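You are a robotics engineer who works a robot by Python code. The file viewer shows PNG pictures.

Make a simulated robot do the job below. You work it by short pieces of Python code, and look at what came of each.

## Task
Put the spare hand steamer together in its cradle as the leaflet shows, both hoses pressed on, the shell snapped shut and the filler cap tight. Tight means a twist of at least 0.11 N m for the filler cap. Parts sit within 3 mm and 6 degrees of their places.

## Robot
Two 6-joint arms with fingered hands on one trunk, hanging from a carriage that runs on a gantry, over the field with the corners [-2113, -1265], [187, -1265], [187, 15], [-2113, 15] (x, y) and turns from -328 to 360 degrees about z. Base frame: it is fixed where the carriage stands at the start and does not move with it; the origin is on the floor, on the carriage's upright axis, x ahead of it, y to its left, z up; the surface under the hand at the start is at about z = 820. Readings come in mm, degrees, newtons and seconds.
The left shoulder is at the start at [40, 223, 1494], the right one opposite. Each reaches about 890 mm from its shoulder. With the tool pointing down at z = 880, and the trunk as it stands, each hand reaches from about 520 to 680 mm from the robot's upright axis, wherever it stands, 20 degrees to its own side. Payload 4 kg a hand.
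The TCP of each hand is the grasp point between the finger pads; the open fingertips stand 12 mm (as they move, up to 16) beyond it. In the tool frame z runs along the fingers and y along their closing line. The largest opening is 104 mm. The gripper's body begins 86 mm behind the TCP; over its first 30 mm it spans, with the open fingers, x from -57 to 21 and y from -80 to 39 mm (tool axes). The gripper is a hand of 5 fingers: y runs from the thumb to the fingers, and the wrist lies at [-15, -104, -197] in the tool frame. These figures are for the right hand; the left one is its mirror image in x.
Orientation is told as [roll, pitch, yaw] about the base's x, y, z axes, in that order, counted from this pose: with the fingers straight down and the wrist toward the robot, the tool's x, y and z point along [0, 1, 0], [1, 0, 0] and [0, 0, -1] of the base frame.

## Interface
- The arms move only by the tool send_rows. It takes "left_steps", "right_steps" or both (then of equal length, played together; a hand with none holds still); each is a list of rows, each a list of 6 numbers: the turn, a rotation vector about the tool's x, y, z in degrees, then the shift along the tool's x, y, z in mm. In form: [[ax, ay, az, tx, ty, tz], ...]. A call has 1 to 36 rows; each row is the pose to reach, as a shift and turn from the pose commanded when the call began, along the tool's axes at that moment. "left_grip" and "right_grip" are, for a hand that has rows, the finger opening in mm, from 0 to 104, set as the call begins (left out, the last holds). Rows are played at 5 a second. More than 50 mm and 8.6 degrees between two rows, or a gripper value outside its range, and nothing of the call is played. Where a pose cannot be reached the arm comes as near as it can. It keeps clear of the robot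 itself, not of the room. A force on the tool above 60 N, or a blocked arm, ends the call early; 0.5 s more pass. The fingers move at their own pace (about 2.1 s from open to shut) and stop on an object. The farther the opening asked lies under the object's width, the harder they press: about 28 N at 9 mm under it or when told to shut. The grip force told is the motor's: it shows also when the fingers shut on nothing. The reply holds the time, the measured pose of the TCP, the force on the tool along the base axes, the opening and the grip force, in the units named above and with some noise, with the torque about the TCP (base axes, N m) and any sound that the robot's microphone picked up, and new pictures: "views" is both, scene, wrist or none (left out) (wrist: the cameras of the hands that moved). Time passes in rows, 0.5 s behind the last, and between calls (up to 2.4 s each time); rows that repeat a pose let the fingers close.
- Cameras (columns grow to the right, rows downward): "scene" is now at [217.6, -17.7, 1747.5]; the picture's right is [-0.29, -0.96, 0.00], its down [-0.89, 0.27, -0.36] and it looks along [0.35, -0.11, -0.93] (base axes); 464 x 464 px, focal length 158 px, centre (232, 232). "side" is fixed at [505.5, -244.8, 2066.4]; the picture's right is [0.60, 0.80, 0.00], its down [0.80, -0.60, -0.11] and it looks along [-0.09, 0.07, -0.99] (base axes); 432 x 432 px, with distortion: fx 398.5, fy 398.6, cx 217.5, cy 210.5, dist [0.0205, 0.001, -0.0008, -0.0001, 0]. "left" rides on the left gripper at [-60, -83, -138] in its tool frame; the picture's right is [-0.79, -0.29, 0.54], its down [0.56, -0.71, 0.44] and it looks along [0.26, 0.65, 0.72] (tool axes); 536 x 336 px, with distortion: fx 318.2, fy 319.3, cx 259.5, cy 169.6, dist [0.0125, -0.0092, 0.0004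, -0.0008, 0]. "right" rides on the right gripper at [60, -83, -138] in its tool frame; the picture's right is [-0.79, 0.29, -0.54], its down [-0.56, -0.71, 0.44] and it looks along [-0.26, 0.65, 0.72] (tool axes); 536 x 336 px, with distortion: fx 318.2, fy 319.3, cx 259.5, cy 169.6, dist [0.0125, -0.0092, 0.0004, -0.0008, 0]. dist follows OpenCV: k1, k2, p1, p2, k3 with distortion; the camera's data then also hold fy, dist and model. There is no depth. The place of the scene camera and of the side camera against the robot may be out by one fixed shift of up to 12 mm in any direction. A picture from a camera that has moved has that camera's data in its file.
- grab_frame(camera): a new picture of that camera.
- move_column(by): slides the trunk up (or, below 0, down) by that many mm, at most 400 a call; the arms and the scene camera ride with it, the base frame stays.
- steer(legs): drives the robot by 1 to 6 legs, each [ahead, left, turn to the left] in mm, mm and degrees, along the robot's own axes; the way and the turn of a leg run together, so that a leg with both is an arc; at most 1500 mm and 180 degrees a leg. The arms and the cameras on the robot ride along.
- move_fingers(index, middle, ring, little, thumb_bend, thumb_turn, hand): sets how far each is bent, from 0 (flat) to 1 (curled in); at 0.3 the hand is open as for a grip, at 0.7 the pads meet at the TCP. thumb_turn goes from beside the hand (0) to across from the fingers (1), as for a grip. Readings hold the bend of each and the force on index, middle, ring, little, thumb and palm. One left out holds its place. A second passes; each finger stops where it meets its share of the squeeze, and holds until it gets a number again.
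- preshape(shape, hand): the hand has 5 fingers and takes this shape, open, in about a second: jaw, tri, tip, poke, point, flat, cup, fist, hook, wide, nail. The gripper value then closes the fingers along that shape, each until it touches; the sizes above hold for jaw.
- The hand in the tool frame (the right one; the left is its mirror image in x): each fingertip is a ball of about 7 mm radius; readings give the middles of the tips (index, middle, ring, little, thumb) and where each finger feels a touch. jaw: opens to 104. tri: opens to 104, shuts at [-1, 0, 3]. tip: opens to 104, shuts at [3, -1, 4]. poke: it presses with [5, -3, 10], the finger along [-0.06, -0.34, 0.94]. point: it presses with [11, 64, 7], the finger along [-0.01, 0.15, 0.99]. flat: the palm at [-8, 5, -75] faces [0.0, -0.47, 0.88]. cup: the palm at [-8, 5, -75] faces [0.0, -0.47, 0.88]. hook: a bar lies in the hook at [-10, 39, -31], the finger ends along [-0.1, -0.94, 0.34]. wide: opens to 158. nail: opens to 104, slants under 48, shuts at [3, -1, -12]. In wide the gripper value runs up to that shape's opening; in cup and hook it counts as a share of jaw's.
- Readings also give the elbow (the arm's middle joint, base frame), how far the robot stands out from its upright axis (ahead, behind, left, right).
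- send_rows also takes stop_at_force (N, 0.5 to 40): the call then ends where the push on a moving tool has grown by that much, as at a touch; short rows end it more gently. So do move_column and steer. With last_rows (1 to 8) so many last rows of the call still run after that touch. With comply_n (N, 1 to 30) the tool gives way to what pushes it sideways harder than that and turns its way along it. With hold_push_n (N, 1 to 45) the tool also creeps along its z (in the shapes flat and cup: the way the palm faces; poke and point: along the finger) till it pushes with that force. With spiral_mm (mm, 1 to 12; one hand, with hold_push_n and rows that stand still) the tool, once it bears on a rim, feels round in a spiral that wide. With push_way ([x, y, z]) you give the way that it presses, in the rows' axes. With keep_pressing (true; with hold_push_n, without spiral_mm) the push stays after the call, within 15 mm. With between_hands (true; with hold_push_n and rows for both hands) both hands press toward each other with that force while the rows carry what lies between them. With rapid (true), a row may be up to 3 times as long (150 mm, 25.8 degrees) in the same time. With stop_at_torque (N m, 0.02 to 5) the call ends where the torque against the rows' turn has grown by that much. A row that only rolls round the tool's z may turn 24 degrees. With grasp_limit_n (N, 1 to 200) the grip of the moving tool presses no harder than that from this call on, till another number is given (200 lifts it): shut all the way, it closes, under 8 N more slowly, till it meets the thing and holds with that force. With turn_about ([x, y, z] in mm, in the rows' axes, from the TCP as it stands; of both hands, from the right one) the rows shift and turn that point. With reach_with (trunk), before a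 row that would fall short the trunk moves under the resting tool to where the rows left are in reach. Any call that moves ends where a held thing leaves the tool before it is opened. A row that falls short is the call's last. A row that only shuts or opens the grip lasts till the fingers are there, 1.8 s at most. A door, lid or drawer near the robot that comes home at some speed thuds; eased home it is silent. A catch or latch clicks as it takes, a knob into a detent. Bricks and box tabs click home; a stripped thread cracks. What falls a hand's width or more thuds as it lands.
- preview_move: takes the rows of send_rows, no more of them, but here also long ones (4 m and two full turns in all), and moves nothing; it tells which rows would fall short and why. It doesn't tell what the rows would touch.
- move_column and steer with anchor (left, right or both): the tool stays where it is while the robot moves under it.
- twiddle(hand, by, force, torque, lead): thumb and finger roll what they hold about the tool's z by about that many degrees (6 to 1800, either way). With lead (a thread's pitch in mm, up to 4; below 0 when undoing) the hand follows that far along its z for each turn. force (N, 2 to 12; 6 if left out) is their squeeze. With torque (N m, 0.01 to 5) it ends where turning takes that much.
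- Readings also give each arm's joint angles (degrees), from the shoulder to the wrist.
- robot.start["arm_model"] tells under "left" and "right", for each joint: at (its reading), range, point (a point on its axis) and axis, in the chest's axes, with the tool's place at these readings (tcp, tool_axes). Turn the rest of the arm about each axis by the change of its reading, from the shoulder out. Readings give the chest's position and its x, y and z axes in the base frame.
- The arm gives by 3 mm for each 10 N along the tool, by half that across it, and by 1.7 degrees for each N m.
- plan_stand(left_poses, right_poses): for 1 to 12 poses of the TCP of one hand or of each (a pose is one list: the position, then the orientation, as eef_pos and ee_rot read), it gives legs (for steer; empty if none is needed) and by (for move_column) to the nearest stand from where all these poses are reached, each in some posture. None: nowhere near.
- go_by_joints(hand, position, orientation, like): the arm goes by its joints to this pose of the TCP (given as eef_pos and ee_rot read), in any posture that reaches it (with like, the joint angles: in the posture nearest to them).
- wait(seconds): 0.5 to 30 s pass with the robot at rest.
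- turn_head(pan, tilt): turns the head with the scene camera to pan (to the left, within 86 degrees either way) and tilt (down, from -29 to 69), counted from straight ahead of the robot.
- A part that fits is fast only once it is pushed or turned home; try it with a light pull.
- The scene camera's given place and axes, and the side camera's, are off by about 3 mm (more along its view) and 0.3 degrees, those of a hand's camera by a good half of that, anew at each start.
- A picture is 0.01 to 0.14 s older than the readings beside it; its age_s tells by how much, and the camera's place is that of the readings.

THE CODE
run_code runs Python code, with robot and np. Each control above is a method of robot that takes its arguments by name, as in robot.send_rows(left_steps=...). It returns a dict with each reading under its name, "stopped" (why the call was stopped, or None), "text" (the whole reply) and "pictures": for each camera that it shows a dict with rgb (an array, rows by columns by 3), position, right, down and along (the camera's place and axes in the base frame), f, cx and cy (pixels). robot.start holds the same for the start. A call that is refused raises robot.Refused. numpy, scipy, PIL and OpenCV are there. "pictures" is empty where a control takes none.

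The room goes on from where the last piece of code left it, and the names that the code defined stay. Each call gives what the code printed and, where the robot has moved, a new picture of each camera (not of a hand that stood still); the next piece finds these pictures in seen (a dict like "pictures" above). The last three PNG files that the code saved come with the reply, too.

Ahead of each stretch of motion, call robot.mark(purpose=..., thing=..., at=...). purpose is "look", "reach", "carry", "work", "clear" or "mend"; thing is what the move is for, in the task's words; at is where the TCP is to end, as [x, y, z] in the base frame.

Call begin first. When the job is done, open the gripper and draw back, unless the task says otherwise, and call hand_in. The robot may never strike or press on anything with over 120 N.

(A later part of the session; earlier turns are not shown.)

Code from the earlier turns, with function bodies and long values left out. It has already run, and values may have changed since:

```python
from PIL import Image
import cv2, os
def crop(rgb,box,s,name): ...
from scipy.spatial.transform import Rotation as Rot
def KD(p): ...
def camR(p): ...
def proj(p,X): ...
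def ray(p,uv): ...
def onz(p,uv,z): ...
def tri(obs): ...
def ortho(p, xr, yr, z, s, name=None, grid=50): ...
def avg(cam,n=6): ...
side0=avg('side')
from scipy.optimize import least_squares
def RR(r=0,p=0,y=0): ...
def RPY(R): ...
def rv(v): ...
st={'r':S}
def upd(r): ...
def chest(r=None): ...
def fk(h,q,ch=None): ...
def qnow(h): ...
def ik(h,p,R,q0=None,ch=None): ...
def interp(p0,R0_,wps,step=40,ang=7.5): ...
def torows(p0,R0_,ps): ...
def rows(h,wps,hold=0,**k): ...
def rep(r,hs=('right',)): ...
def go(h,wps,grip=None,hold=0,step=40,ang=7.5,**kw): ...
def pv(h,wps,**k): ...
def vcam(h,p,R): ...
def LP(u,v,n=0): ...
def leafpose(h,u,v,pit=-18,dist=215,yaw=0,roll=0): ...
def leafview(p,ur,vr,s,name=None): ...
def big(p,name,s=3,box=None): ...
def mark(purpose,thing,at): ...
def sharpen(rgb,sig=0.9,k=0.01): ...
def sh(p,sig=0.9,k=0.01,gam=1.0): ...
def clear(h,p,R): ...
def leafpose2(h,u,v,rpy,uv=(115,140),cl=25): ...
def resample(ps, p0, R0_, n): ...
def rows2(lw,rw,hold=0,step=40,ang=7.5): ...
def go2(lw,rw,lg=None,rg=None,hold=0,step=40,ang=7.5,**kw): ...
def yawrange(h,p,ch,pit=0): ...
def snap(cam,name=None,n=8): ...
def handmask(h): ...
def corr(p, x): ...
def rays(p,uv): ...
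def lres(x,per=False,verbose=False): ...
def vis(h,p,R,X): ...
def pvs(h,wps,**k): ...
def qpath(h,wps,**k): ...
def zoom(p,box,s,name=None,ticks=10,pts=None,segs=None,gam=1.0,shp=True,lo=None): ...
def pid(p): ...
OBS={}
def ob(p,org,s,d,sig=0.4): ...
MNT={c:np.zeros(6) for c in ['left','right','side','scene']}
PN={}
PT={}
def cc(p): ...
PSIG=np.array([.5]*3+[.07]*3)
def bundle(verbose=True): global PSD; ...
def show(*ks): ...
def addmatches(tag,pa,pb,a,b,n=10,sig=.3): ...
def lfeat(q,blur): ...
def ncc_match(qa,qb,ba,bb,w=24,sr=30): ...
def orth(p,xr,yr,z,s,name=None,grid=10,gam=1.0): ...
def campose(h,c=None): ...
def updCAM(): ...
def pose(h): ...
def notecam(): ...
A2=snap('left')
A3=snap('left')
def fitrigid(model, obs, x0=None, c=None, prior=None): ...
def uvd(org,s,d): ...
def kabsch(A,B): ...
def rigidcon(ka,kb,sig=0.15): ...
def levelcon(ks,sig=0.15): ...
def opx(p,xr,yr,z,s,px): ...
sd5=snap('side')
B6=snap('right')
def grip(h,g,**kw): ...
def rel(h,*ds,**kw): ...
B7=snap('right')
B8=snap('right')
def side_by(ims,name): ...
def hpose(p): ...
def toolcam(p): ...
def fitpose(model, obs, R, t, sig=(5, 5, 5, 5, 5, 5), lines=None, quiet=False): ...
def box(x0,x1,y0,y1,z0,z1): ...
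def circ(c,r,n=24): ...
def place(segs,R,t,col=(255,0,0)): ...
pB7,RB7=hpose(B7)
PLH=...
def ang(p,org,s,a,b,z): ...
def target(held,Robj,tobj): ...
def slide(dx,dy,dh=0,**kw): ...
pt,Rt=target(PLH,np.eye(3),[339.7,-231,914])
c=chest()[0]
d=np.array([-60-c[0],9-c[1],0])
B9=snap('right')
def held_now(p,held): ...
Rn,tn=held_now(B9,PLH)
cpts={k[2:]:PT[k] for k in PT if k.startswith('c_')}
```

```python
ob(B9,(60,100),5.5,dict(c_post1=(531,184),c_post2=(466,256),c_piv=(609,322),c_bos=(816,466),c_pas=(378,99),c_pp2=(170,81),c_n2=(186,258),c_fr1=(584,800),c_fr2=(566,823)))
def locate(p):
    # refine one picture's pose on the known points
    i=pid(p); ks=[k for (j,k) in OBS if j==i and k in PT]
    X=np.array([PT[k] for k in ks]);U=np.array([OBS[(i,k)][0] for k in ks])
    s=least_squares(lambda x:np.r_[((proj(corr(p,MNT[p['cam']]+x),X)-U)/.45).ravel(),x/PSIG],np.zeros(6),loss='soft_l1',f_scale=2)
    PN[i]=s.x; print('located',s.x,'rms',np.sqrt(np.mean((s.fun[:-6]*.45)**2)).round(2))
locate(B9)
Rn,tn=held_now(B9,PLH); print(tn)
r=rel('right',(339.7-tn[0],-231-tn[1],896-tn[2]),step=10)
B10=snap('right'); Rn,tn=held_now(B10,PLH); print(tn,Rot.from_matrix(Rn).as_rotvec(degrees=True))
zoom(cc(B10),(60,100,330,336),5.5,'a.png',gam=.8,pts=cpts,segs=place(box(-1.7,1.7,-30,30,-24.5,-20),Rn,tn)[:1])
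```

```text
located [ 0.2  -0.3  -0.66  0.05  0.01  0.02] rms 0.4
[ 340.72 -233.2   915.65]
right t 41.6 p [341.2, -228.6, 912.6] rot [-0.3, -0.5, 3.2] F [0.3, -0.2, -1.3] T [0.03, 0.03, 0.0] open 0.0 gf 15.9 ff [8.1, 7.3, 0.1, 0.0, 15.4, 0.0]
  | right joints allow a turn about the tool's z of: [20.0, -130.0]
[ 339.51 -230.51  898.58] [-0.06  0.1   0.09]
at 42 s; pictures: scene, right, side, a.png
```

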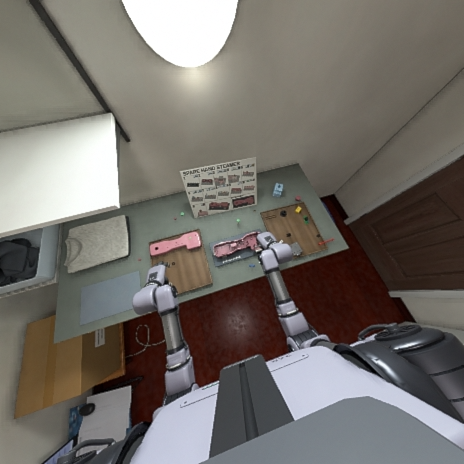

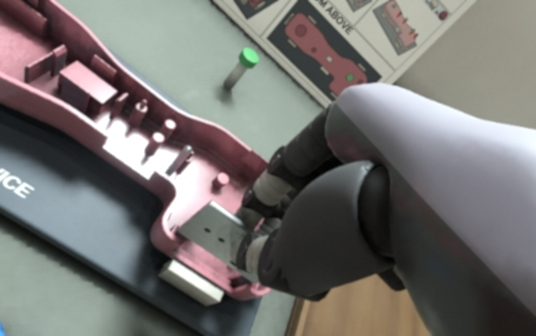

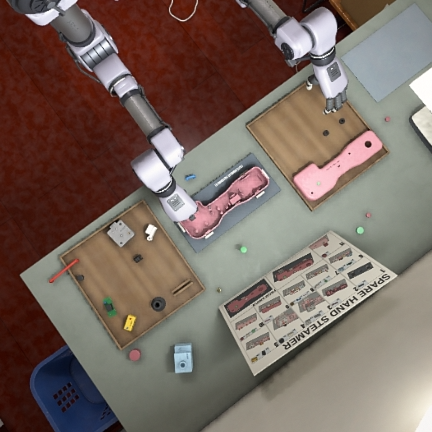

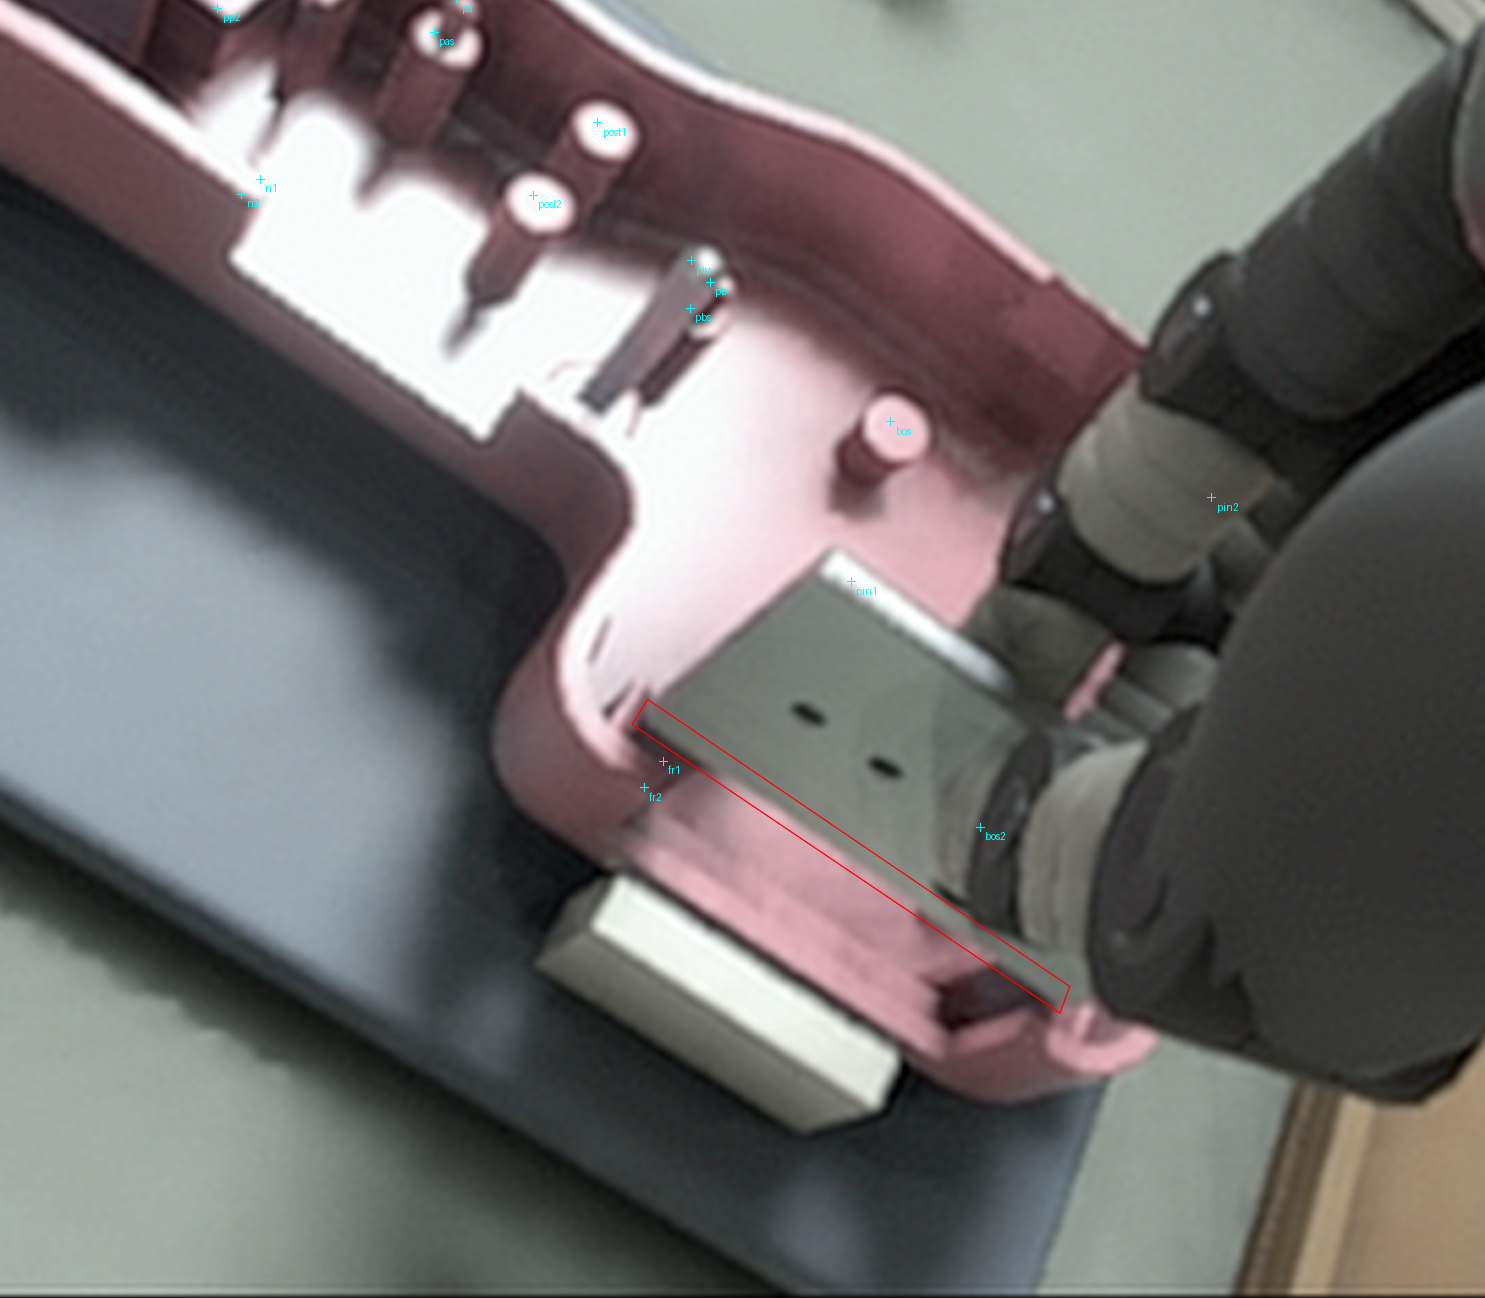

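```python
def gray(p):
    if 'g' not in p:
        g=cv2.cvtColor(p['rgb'],cv2.COLOR_RGB2GRAY).astype(np.float32)
        p['g']=cv2.GaussianBlur(g,(0,0),0.7) if p['cam']=='left' else g
    return p['g']
def patch(p,c,X,w,s=0.35):
    a=np.arange(-w,w+1)*s; G=np.stack([X[0]-a[:,None]+0*a[None],X[1]-a[None]+0*a[:,None],np.full((len(a),len(a)),X[2])],-1)
    uv=proj(c,G).astype(np.float32); h,wd=p['rgb'].shape[:2]
    if uv[...,0].min()<0 or uv[...,1].min()<0 or uv[...,0].max()>wd-1 or uv[...,1].max()>h-1: return None
    return cv2.remap(gray(p),uv[...,0],uv[...,1],cv2.INTER_CUBIC)
def autoob(p,refs,ks=None,w=14,sr=9,thr=0.85,s=0.35,sig=0.4):
    c=cc(p); got=[]
    for k in (ks or [k for k in PT if k.startswith(('c_','cr'))]):
        best=None
        for q in refs:
            if (q['id'],k) not in OBS: continue
            cq=cc(q); Xq=onz(cq,OBS[(q['id'],k)][0],PT[k][2])
            T=patch(q,cq,Xq,w,s); I=patch(p,c,PT[k],w+sr,s)
            if T is None or I is None: continue
            rr=cv2.matchTemplate(I,T,cv2.TM_CCOEFF_NORMED); j,i=np.unravel_index(rr.argmax(),rr.shape)
            if rr.max()<thr or min(i,j)==0 or max(i,j)==2*sr: continue
            du=i-sr+.5*(rr[j,i-1]-rr[j,i+1])/(rr[j,i-1]-2*rr[j,i]+rr[j,i+1]);dv=j-sr+.5*(rr[j-1,i]-rr[j+1,i])/(rr[j-1,i]-2*rr[j,i]+rr[j+1,i])
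            if best is None or rr.max()>best[0]: best=(rr.max(),PT[k]+[-dv*s,-du*s,0])
        if best: OBS[(pid(p),k)]=(proj(c,best[1]),sig); got.append(k)
    print('matched',got)
    if len(got)>=2: locate(p)
    return got
autoob(B10,[B9]); Rn,tn=held_now(B10,PLH); print(tn,Rot.from_matrix(Rn).as_rotvec(degrees=True))
orth(B10,(325,360),(-275,-185),tn[2]-20,16,'a.png',grid=5); orth(B10,(325,360),(-275,-185),871.5,16,'b.png',grid=5)
def stack(ims,name):
    im=Image.new('RGB',(max(i.width for i in ims),sum(i.height for i in ims)));y=0
    for i in ims: im.paste(i,(0,y));y+=i.height
    im.save(name)
stack([Image.open('a.png'),Image.open('b.png')],'a.png'); os.remove('b.png')
```

```text
matched ['c_post1', 'c_post2', 'c_bos', 'c_pas', 'c_pp2', 'c_n2']
located [-0.62 -0.51 -0.43  0.06 -0.06 -0.01] rms 0.35
[ 339.46 -229.38  898.72] [-0.01  0.09  0.16]
at 42 s; pictures: a.png
```

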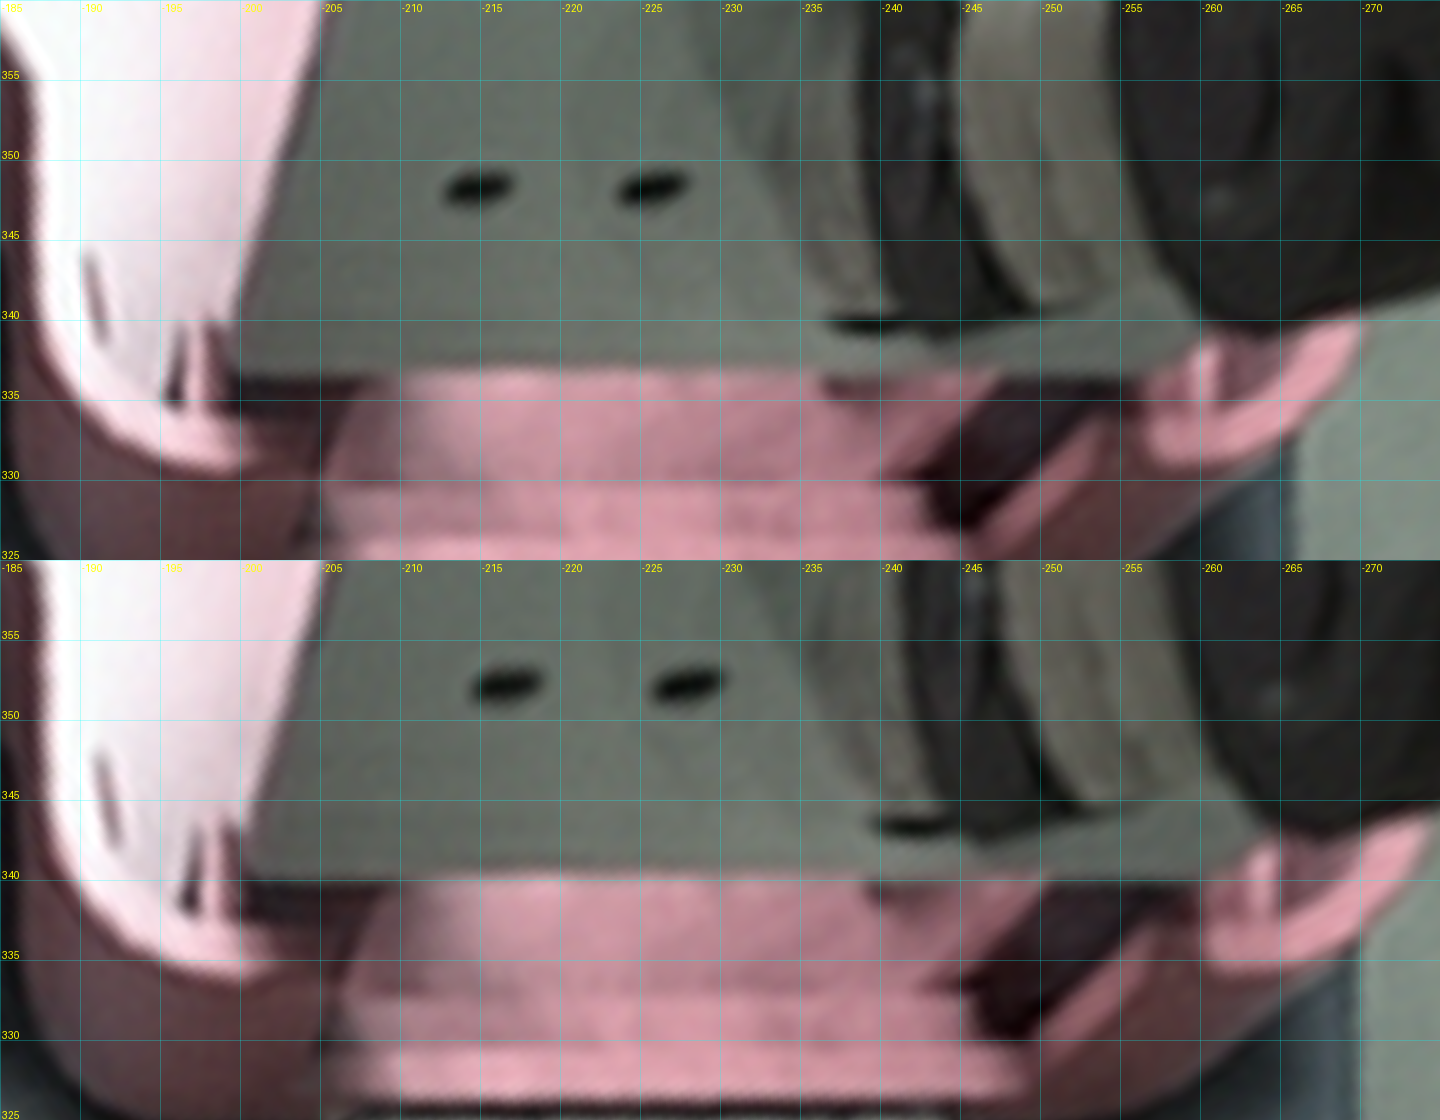

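```python
r=rel('right',(1.4,-1.7,-3),(1.4,-1.7,-38),step=5,stop_at_force=5,comply_n=2)
B11=snap('right'); autoob(B11,[B10,B9]); Rn,tn=held_now(B11,PLH); print(tn,Rot.from_matrix(Rn).as_rotvec(degrees=True))
zoom(cc(B11),(100,130,330,336),5,'a.png',gam=.8,segs=place(box(-1.7,1.7,-30,30,-20,20),Rn,tn)[:2])
```

```text
STOPPED: stopped in row 8 (right hand): the force on the tool changed by as much as was asked; the commanded pose now lies on the row's line, as far along as the tool got
right t 43.6 p [342.6, -229.0, 887.2] rot [-0.3, -0.5, 3.2] F [0.4, 0.7, 0.6] T [0.0, 0.01, -0.02] open 0.4 gf 16.2 ff [8.1, 7.6, 0.0, 0.0, 15.9, 0.0]
  | right joints allow a turn about the tool's z of: [20.0, -170.0] / stopped in row 8 (right hand): the force on the tool changed by as much as was asked; the commanded pose now lies on the row's line, as far along as the tool got
matched ['c_post1', 'c_post2', 'c_bos', 'c_pas', 'c_pp2', 'c_n2']
located [ 0.06  0.74 -0.47 -0.02  0.   -0.03] rms 0.4
[ 341.47 -230.87  871.09] [0.11 0.14 0.14]
at 44 s; pictures: scene, right, side, a.png
```

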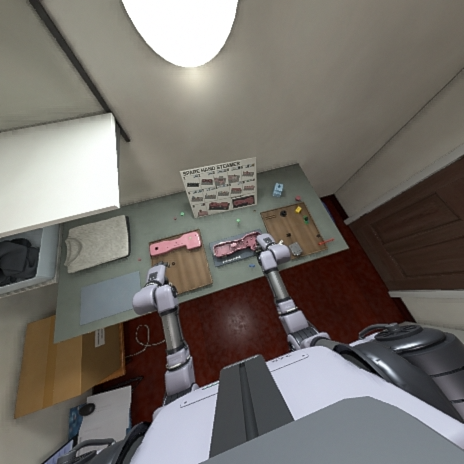

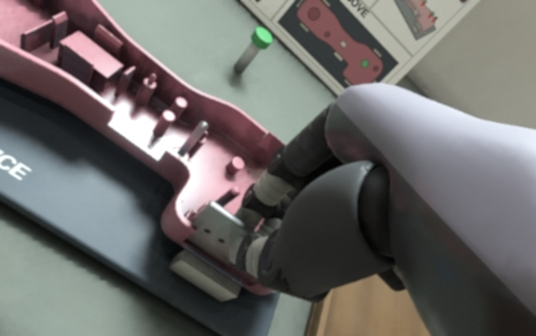

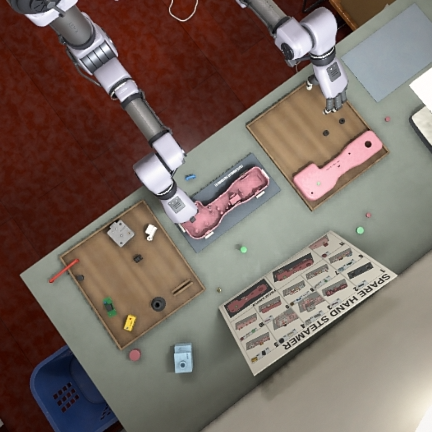

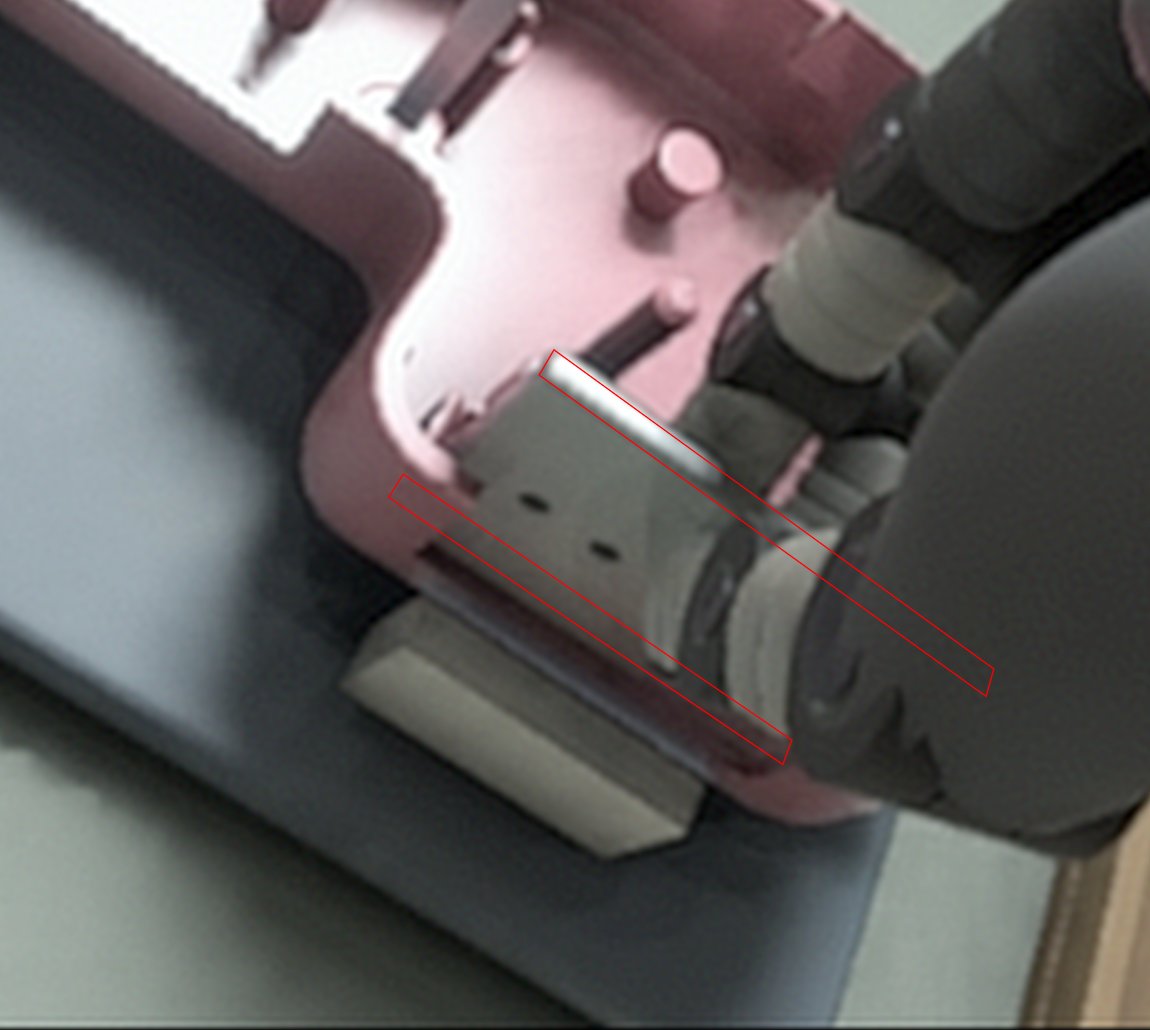

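```python
mark('work','steam plate',pose('right')[0])
r=upd(robot.send_rows(right_steps=[[0]*6]*4,hold_push_n=9)); rep(r)
B12=snap('right'); autoob(B12,[B11,B10]); Rn,tn=held_now(B12,PLH); print(tn)
```

```text
right t 44.5 p [343.0, -229.5, 886.1] rot [-0.4, -0.6, 3.2] F [-2.3, 0.0, 7.6] T [0.03, 0.01, 0.03] open 0.8 gf 16.0 ff [7.9, 7.8, 0.1, 0.0, 17.8, 0.0]
  | right joints allow a turn about the tool's z of: [20.0, -170.0]
matched ['c_post1', 'c_post2', 'c_bos', 'c_pas', 'c_pp2', 'c_n2']
located [-0.52  0.67 -0.77 -0.02 -0.04 -0.02] rms 0.37
[ 341.95 -231.1   870.53]
at 45 s; pictures: scene, side
```

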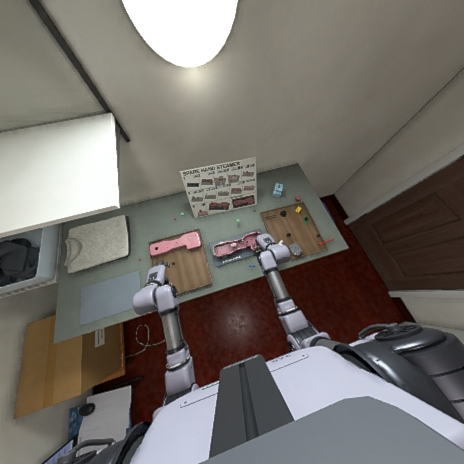

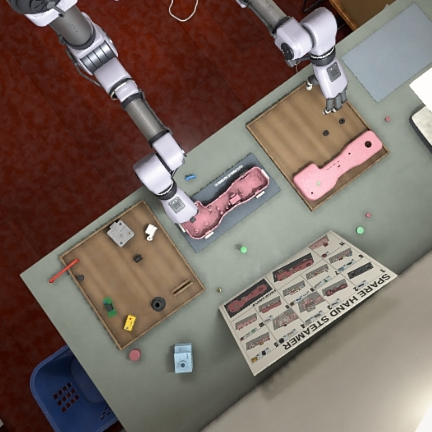

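```python
def onplane(c,uv,axis,val):
    v=ray(c,uv); return c['position']+v*(val-c['position'][axis])/v[axis]
T=toolcam(B8)
for nm,p,org,s,d in [('shut',B8,(130,150),4,dict(DIP=((478,172),13),PIP=((590,35),15),thIP=((463,392),8))),('30',B6,(100,100),5.5,dict(DIP=((850,400),14.5),PIP=((997,225),16),thIP=((730,1010),8),tip=((812,560),7.5))),
    ('L48',A3,(200,0),4.5,dict(DIP=((258,725),-14.5),PIP=((140,590),-16),thIP=((392,1345),-8))),('L80',A2,(200,0),4.5,dict(DIP=((232,655),-16),PIP=((118,545),-17),thIP=((425,1455),-8),tip=((262,750),-9)))]:
    print(nm,{k:onplane(toolcam(p),np.array(org)+np.array(v[0])/s,0,v[1]).round().tolist() for k,v in d.items()})
w=[((285,-452,925),RR(0,0,96))]
print(ik('right',np.array([272,-445,855.]),RR(0,0,96)),ik('right',np.array([390,-231,885.]),RR(0,0,90)))
p0,R=pose('right')
print(pvs('right',[(p0+[0,0,35],R)]+w))
orth(sd5,(220,320),(-500,-390),858,9,'a.png')
```

```text
shut {'DIP': [13.0, 16.0, -10.0], 'PIP': [15.0, 25.0, -34.0], 'thIP': [8.0, -17.0, -19.0]}
30 {'DIP': [14.0, 30.0, -9.0], 'PIP': [16.0, 38.0, -33.0], 'thIP': [8.0, -34.0, -19.0], 'tip': [8.0, 20.0, 2.0]}
L48 {'DIP': [-14.0, 40.0, -8.0], 'PIP': [-16.0, 45.0, -33.0], 'thIP': [-8.0, -40.0, -18.0]}
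L80 {'DIP': [-16.0, 50.0, -11.0], 'PIP': [-17.0, 49.0, -37.0], 'thIP': [-8.0, -50.0, -19.0], 'tip': [-9.0, 48.0, 6.0]}
(array([  10.99,   31.22,   54.62,   65.74,  -88.54, -121.05]), np.float64(1.2802899649316895e-11)) (array([ 17.13,   7.95,  67.58,  44.58, -87.93, -95.73]), np.float64(3.457650183405701e-13))
every row is in reach
at 45 s; pictures: scene, side, a.png
```

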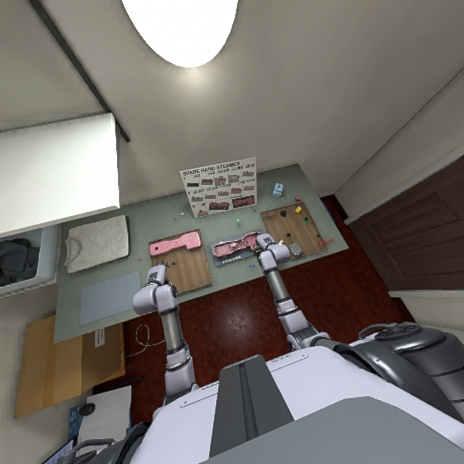

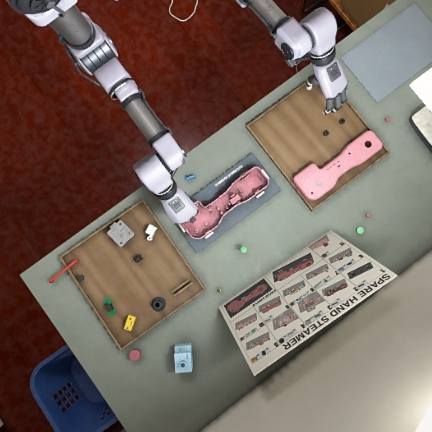

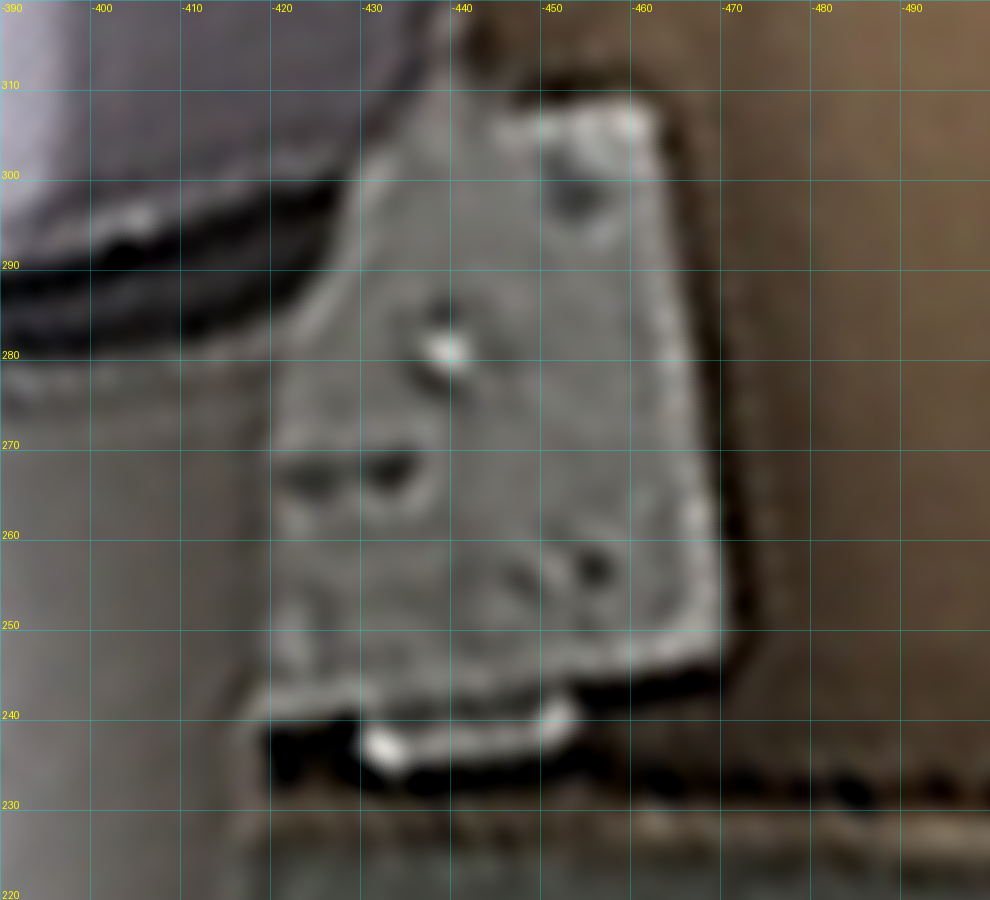

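```python
mark('clear','steam plate',p0+[0,0,35])
r=upd(robot.send_rows(right_steps=[[0,0,0,0,0,-1.5]],right_grip=13,grasp_limit_n=200))
r=rel('right',(-1,0,16),(-1,0,32),step=16)
B13=snap('right')
mark('reach','boiler',[283,-437,855])
r=go('right',[((315,-452,912),RR(0,0,100))],grip=80,ang=8.3); notecam()
B14=snap('right'); autoob(B13,[B12,B10])
zoom(cc(B13),(100,130,330,336),4,'a.png',gam=.8,segs=place(box(-1.7,1.7,-30,30,-20,20),np.eye(3),np.array([339.7,-231,870]))[:2])
zoom(B14,(0,30,300,336),5,'b.png',gam=.8)
```

```text
right t 46.6 p [342.0, -229.9, 916.0] rot [-0.4, -0.5, 3.2] F [-0.3, 0.1, 0.2] T [-0.03, -0.03, -0.01] open 14.3 gf 0.0 ff [0.0, 0.0, 0.1, 0.0, 0.0, 0.0]
  | right joints allow a turn about the tool's z of: [20.0, -130.0]
right t 49.4 p [314.9, -454.6, 910.9] rot [-0.1, 0.1, 100.1] F [0.6, 0.0, 0.1] T [0.02, 0.02, -0.01] open 82.1 gf 0.0 ff [0.0, 0.0, 0.0, 0.1, 0.0, 0.0]
  | right joints allow a turn about the tool's z of: [280.0, -50.0]
matched ['c_post1', 'c_post2', 'c_bos', 'c_pas', 'c_pp2', 'c_n2']
located [-0.65  0.45 -0.31 -0.02 -0.06 -0.02] rms 0.29
at 49 s; pictures: scene, right, side, a.png, b.png
```

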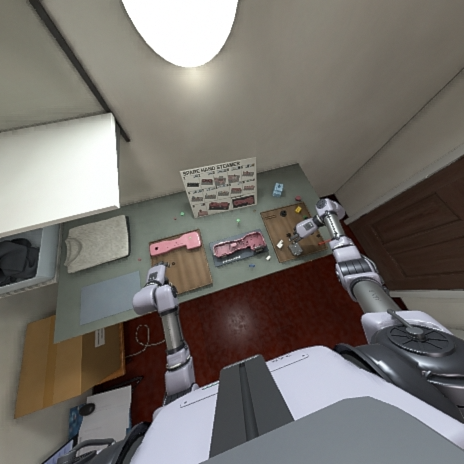

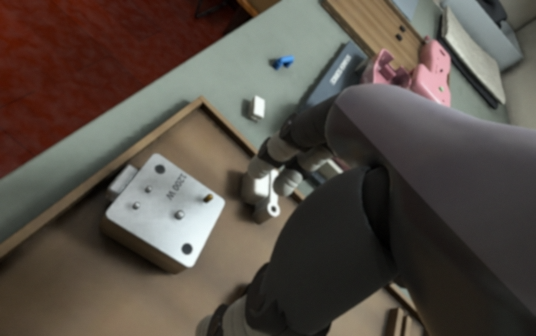

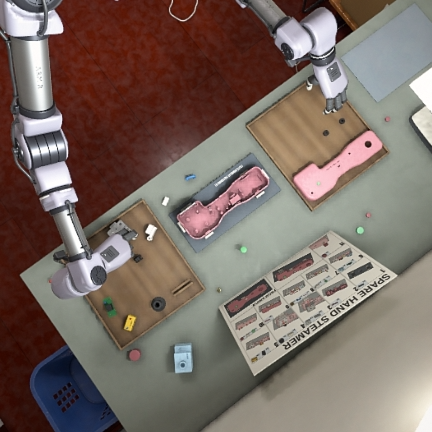

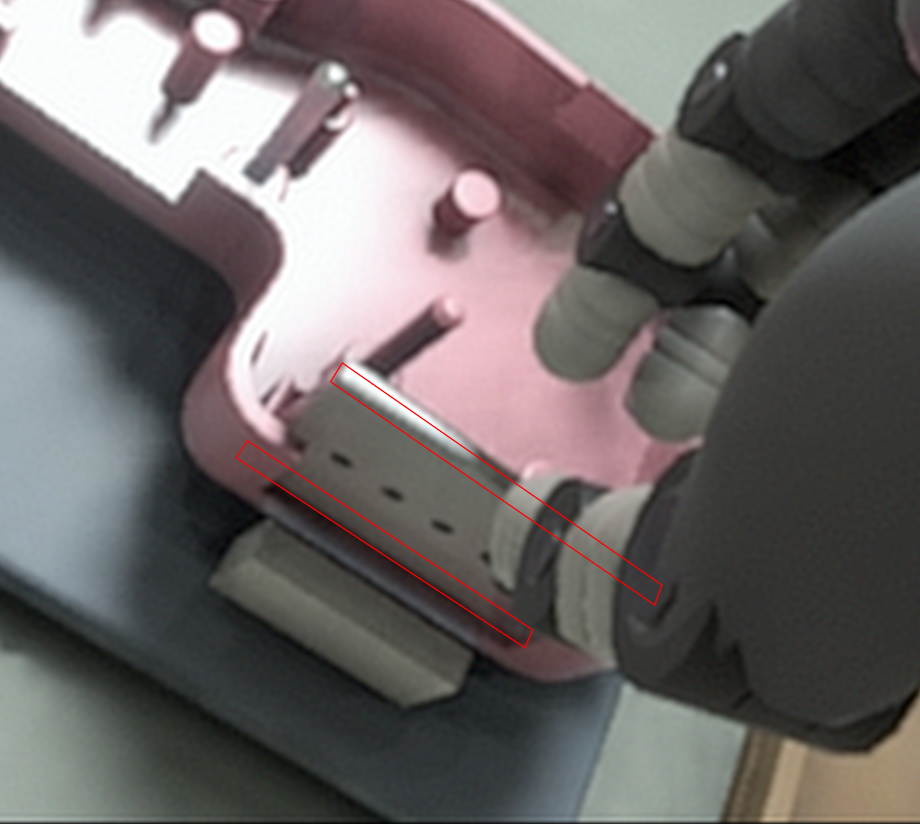

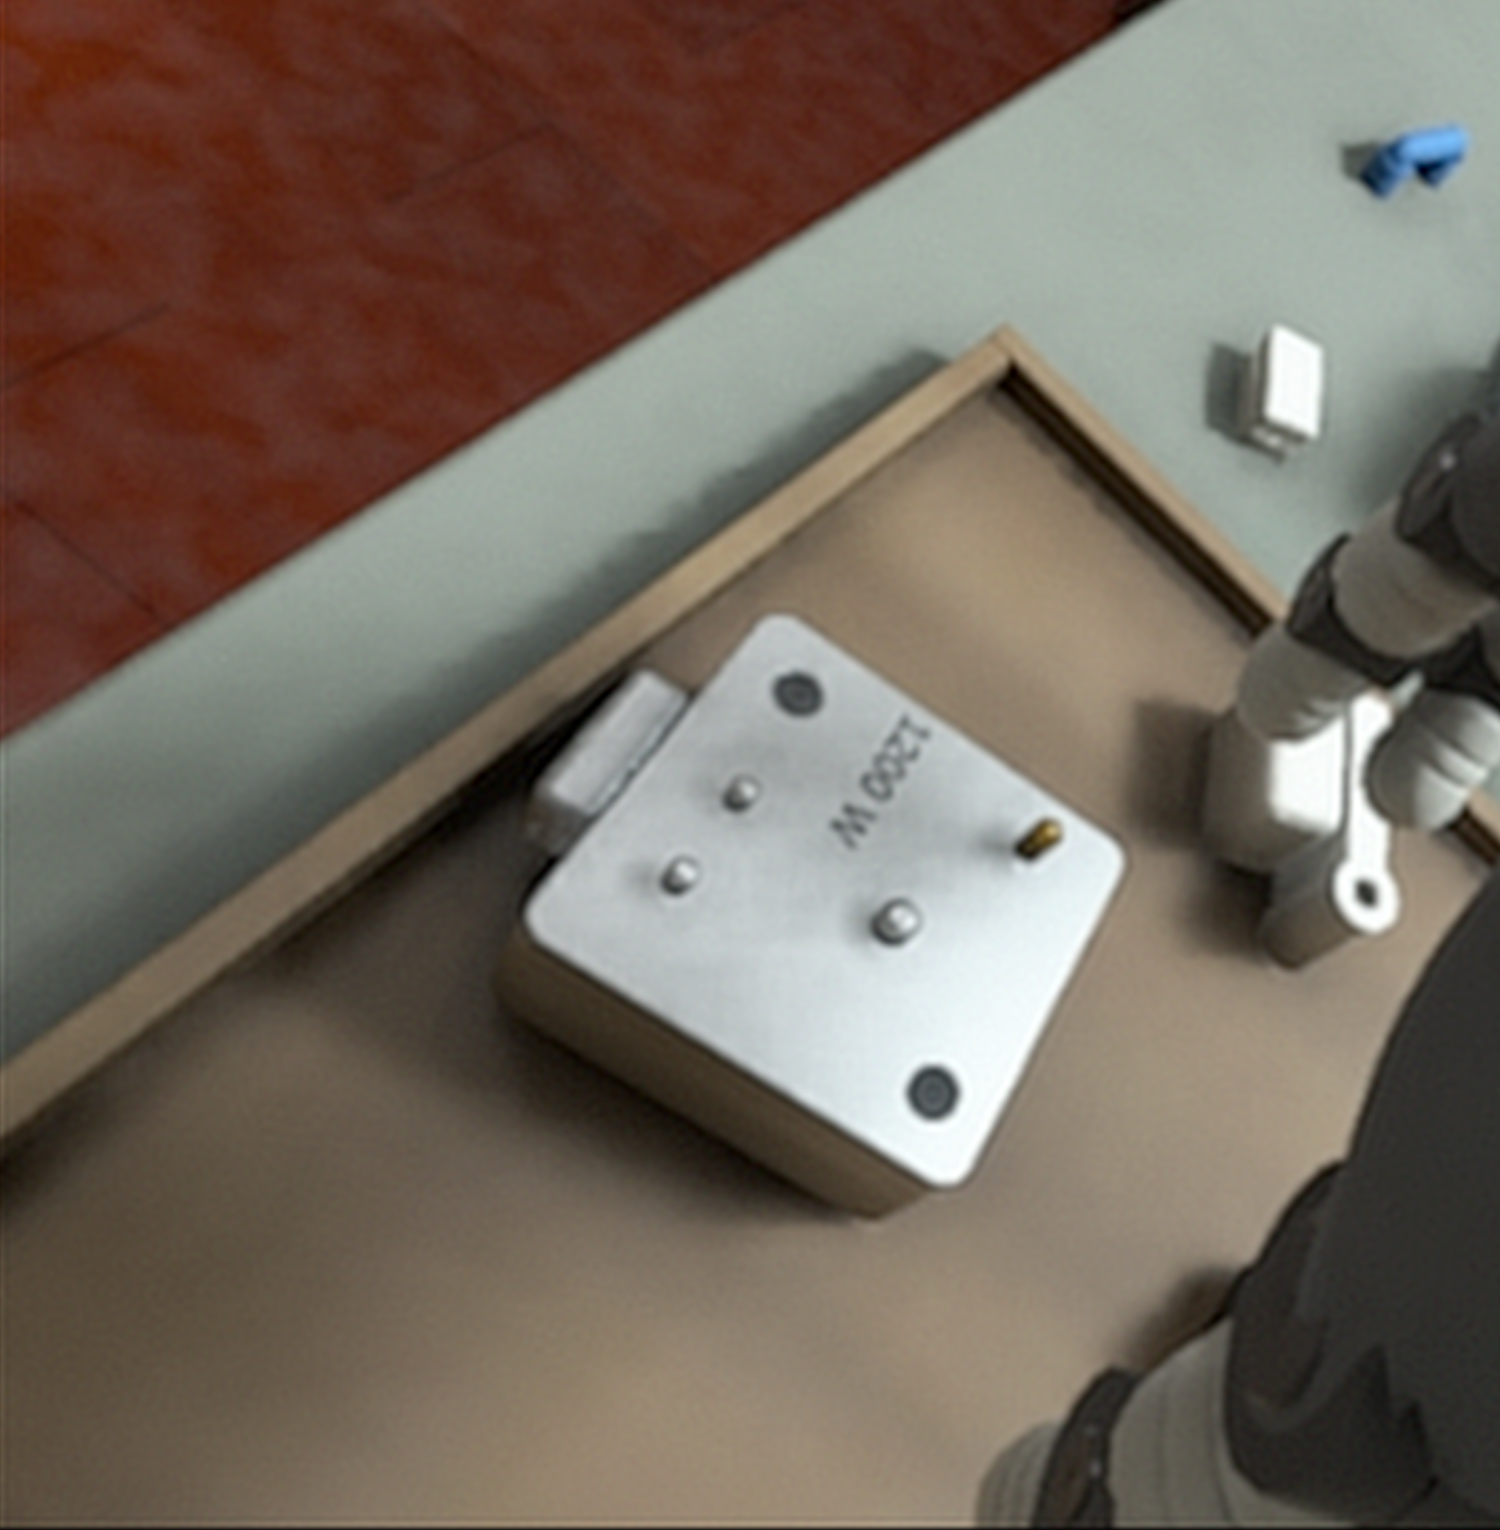

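```python
db=uvd((0,30),5,dict(h1=(798,693),h2=(933,1092),st=(897,919),f1=(742,792),f2=(680,874),nb=(1028,848),nt=(1050,828),ca=(779,613),cb=(1127,860),cc=(948,1189),cd=(524,917),bot=(497,985),bot2=(872,1219)))
for z in (854,858,862):
    a=onz(cc(B14),db['h1'],z);b=onz(cc(B14),db['h2'],z); print(z,a,b,np.linalg.norm(a-b),np.degrees(np.arctan2(*(b-a)[1::-1])))
d=PT['c_pin2']-PT['c_pin1']; print(np.linalg.norm(d),np.degrees(np.arctan2(d[1],d[0])))
o=orth(B14,(225,320),(-485,-390),860,9,None,grid=10); o2=orth(side0,(225,320),(-485,-390),860,9,None); side_by([o,o2],'a.png')
```

```text
854 [ 252.39 -423.2   854.  ] [ 301.46 -454.61  854.  ] 58.26364895047348 -32.621963173296834
858 [ 252.76 -425.67  858.  ] [ 300.84 -456.45  858.  ] 57.084896073941174 -32.62196317329688
862 [ 253.14 -428.15  862.  ] [ 300.23 -458.28  862.  ] 55.90614319740887 -32.62196317329691
58.59847432644989 -40.513142477349064
at 49 s; pictures: a.png
```

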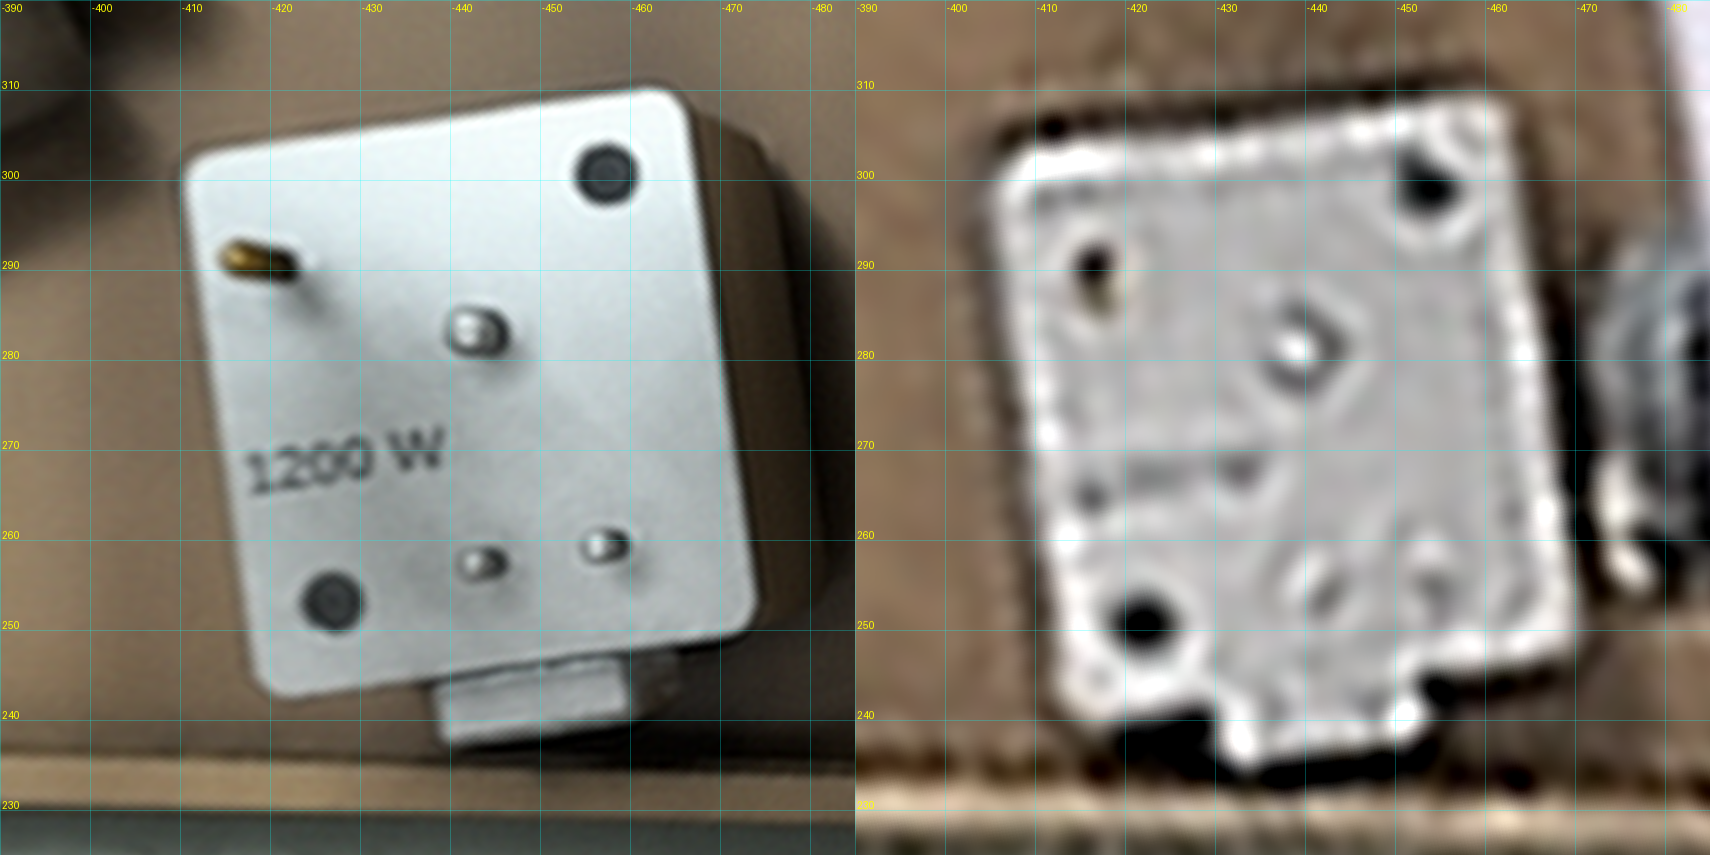

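```python
zb=852.8; h1=onz(cc(B14),db['h1'],zb);h2=onz(cc(B14),db['h2'],zb); cb=(h1+h2)/2; Rb=rv([0,0,7.9])
MB={k:Rb.T@(onz(cc(B14),db[k],zb+dz)-cb) for k,dz in dict(h1=0,h2=0,st=2,f1=2,f2=2,nb=0,nt=8).items()}; print(cb,MB)
pg=cb+Rb@[7,0,-2.3]
r=go('right',[(pg+[2,-1,25],RR(0,0,100.9)),(pg,RR(0,0,100.9),13)],step=25,grip=74)
B15=snap('right')
mark('work','boiler',pg)
grip('right',30,grasp_limit_n=25)
B16=snap('right')
BSEG=[[[-32,-29,0],[32,-29,0],[32,29,0],[-32,29,0],[-32,-29,0]],circ(MB['h1'],3.7),circ(MB['h2'],3.7)]
side_by([zoom(cc(p),(120,110,340,336),3.6,gam=.8,segs=place(BSEG,Rb,cb)) for p in (B15,B16)],'a.png')
```

```text
[ 276.96 -438.26  852.8 ] {'h1': array([-22.28,  19.04,   0.  ]), 'h2': array([ 22.28, -19.04,   0.  ]), 'st': array([ 5.98, -2.37,  2.  ]), 'f1': array([-20.22,   0.47,   2.  ]), 'f2': array([-20.21, -13.76,   2.  ]), 'nb': array([17.01, 19.72,  0.  ]), 'nt': array([16.81, 19.5 ,  8.  ])}
right t 50.6 p [281.8, -433.0, 850.7] rot [0.0, -0.1, 100.6] F [-0.6, 0.4, -0.1] T [0.01, 0.0, 0.0] open 76.6 gf 0.1 ff [0.0, 0.0, 0.0, 0.1, 0.0, 0.1]
  | right joints allow a turn about the tool's z of: [280.0, -50.0]
right t 52.1 p [281.8, -433.1, 850.6] rot [0.0, 0.0, 100.6] F [-1.4, -1.1, -0.3] T [-0.05, 0.02, 0.04] open 47.9 gf 25.4 ff [11.8, 12.9, 0.1, 0.0, 25.0, 0.0]
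  | right joints allow a turn about the tool's z of: [280.0, -50.0]
  tips [[8.1, 30.8, 3.3], [-10.3, 30.0, 4.1], [-27.0, -7.0, -60.1], [-41.1, -10.6, -65.4], [-1.6, -35.1, 3.8]]
at 52 s; pictures: scene, right, side, a.png
```

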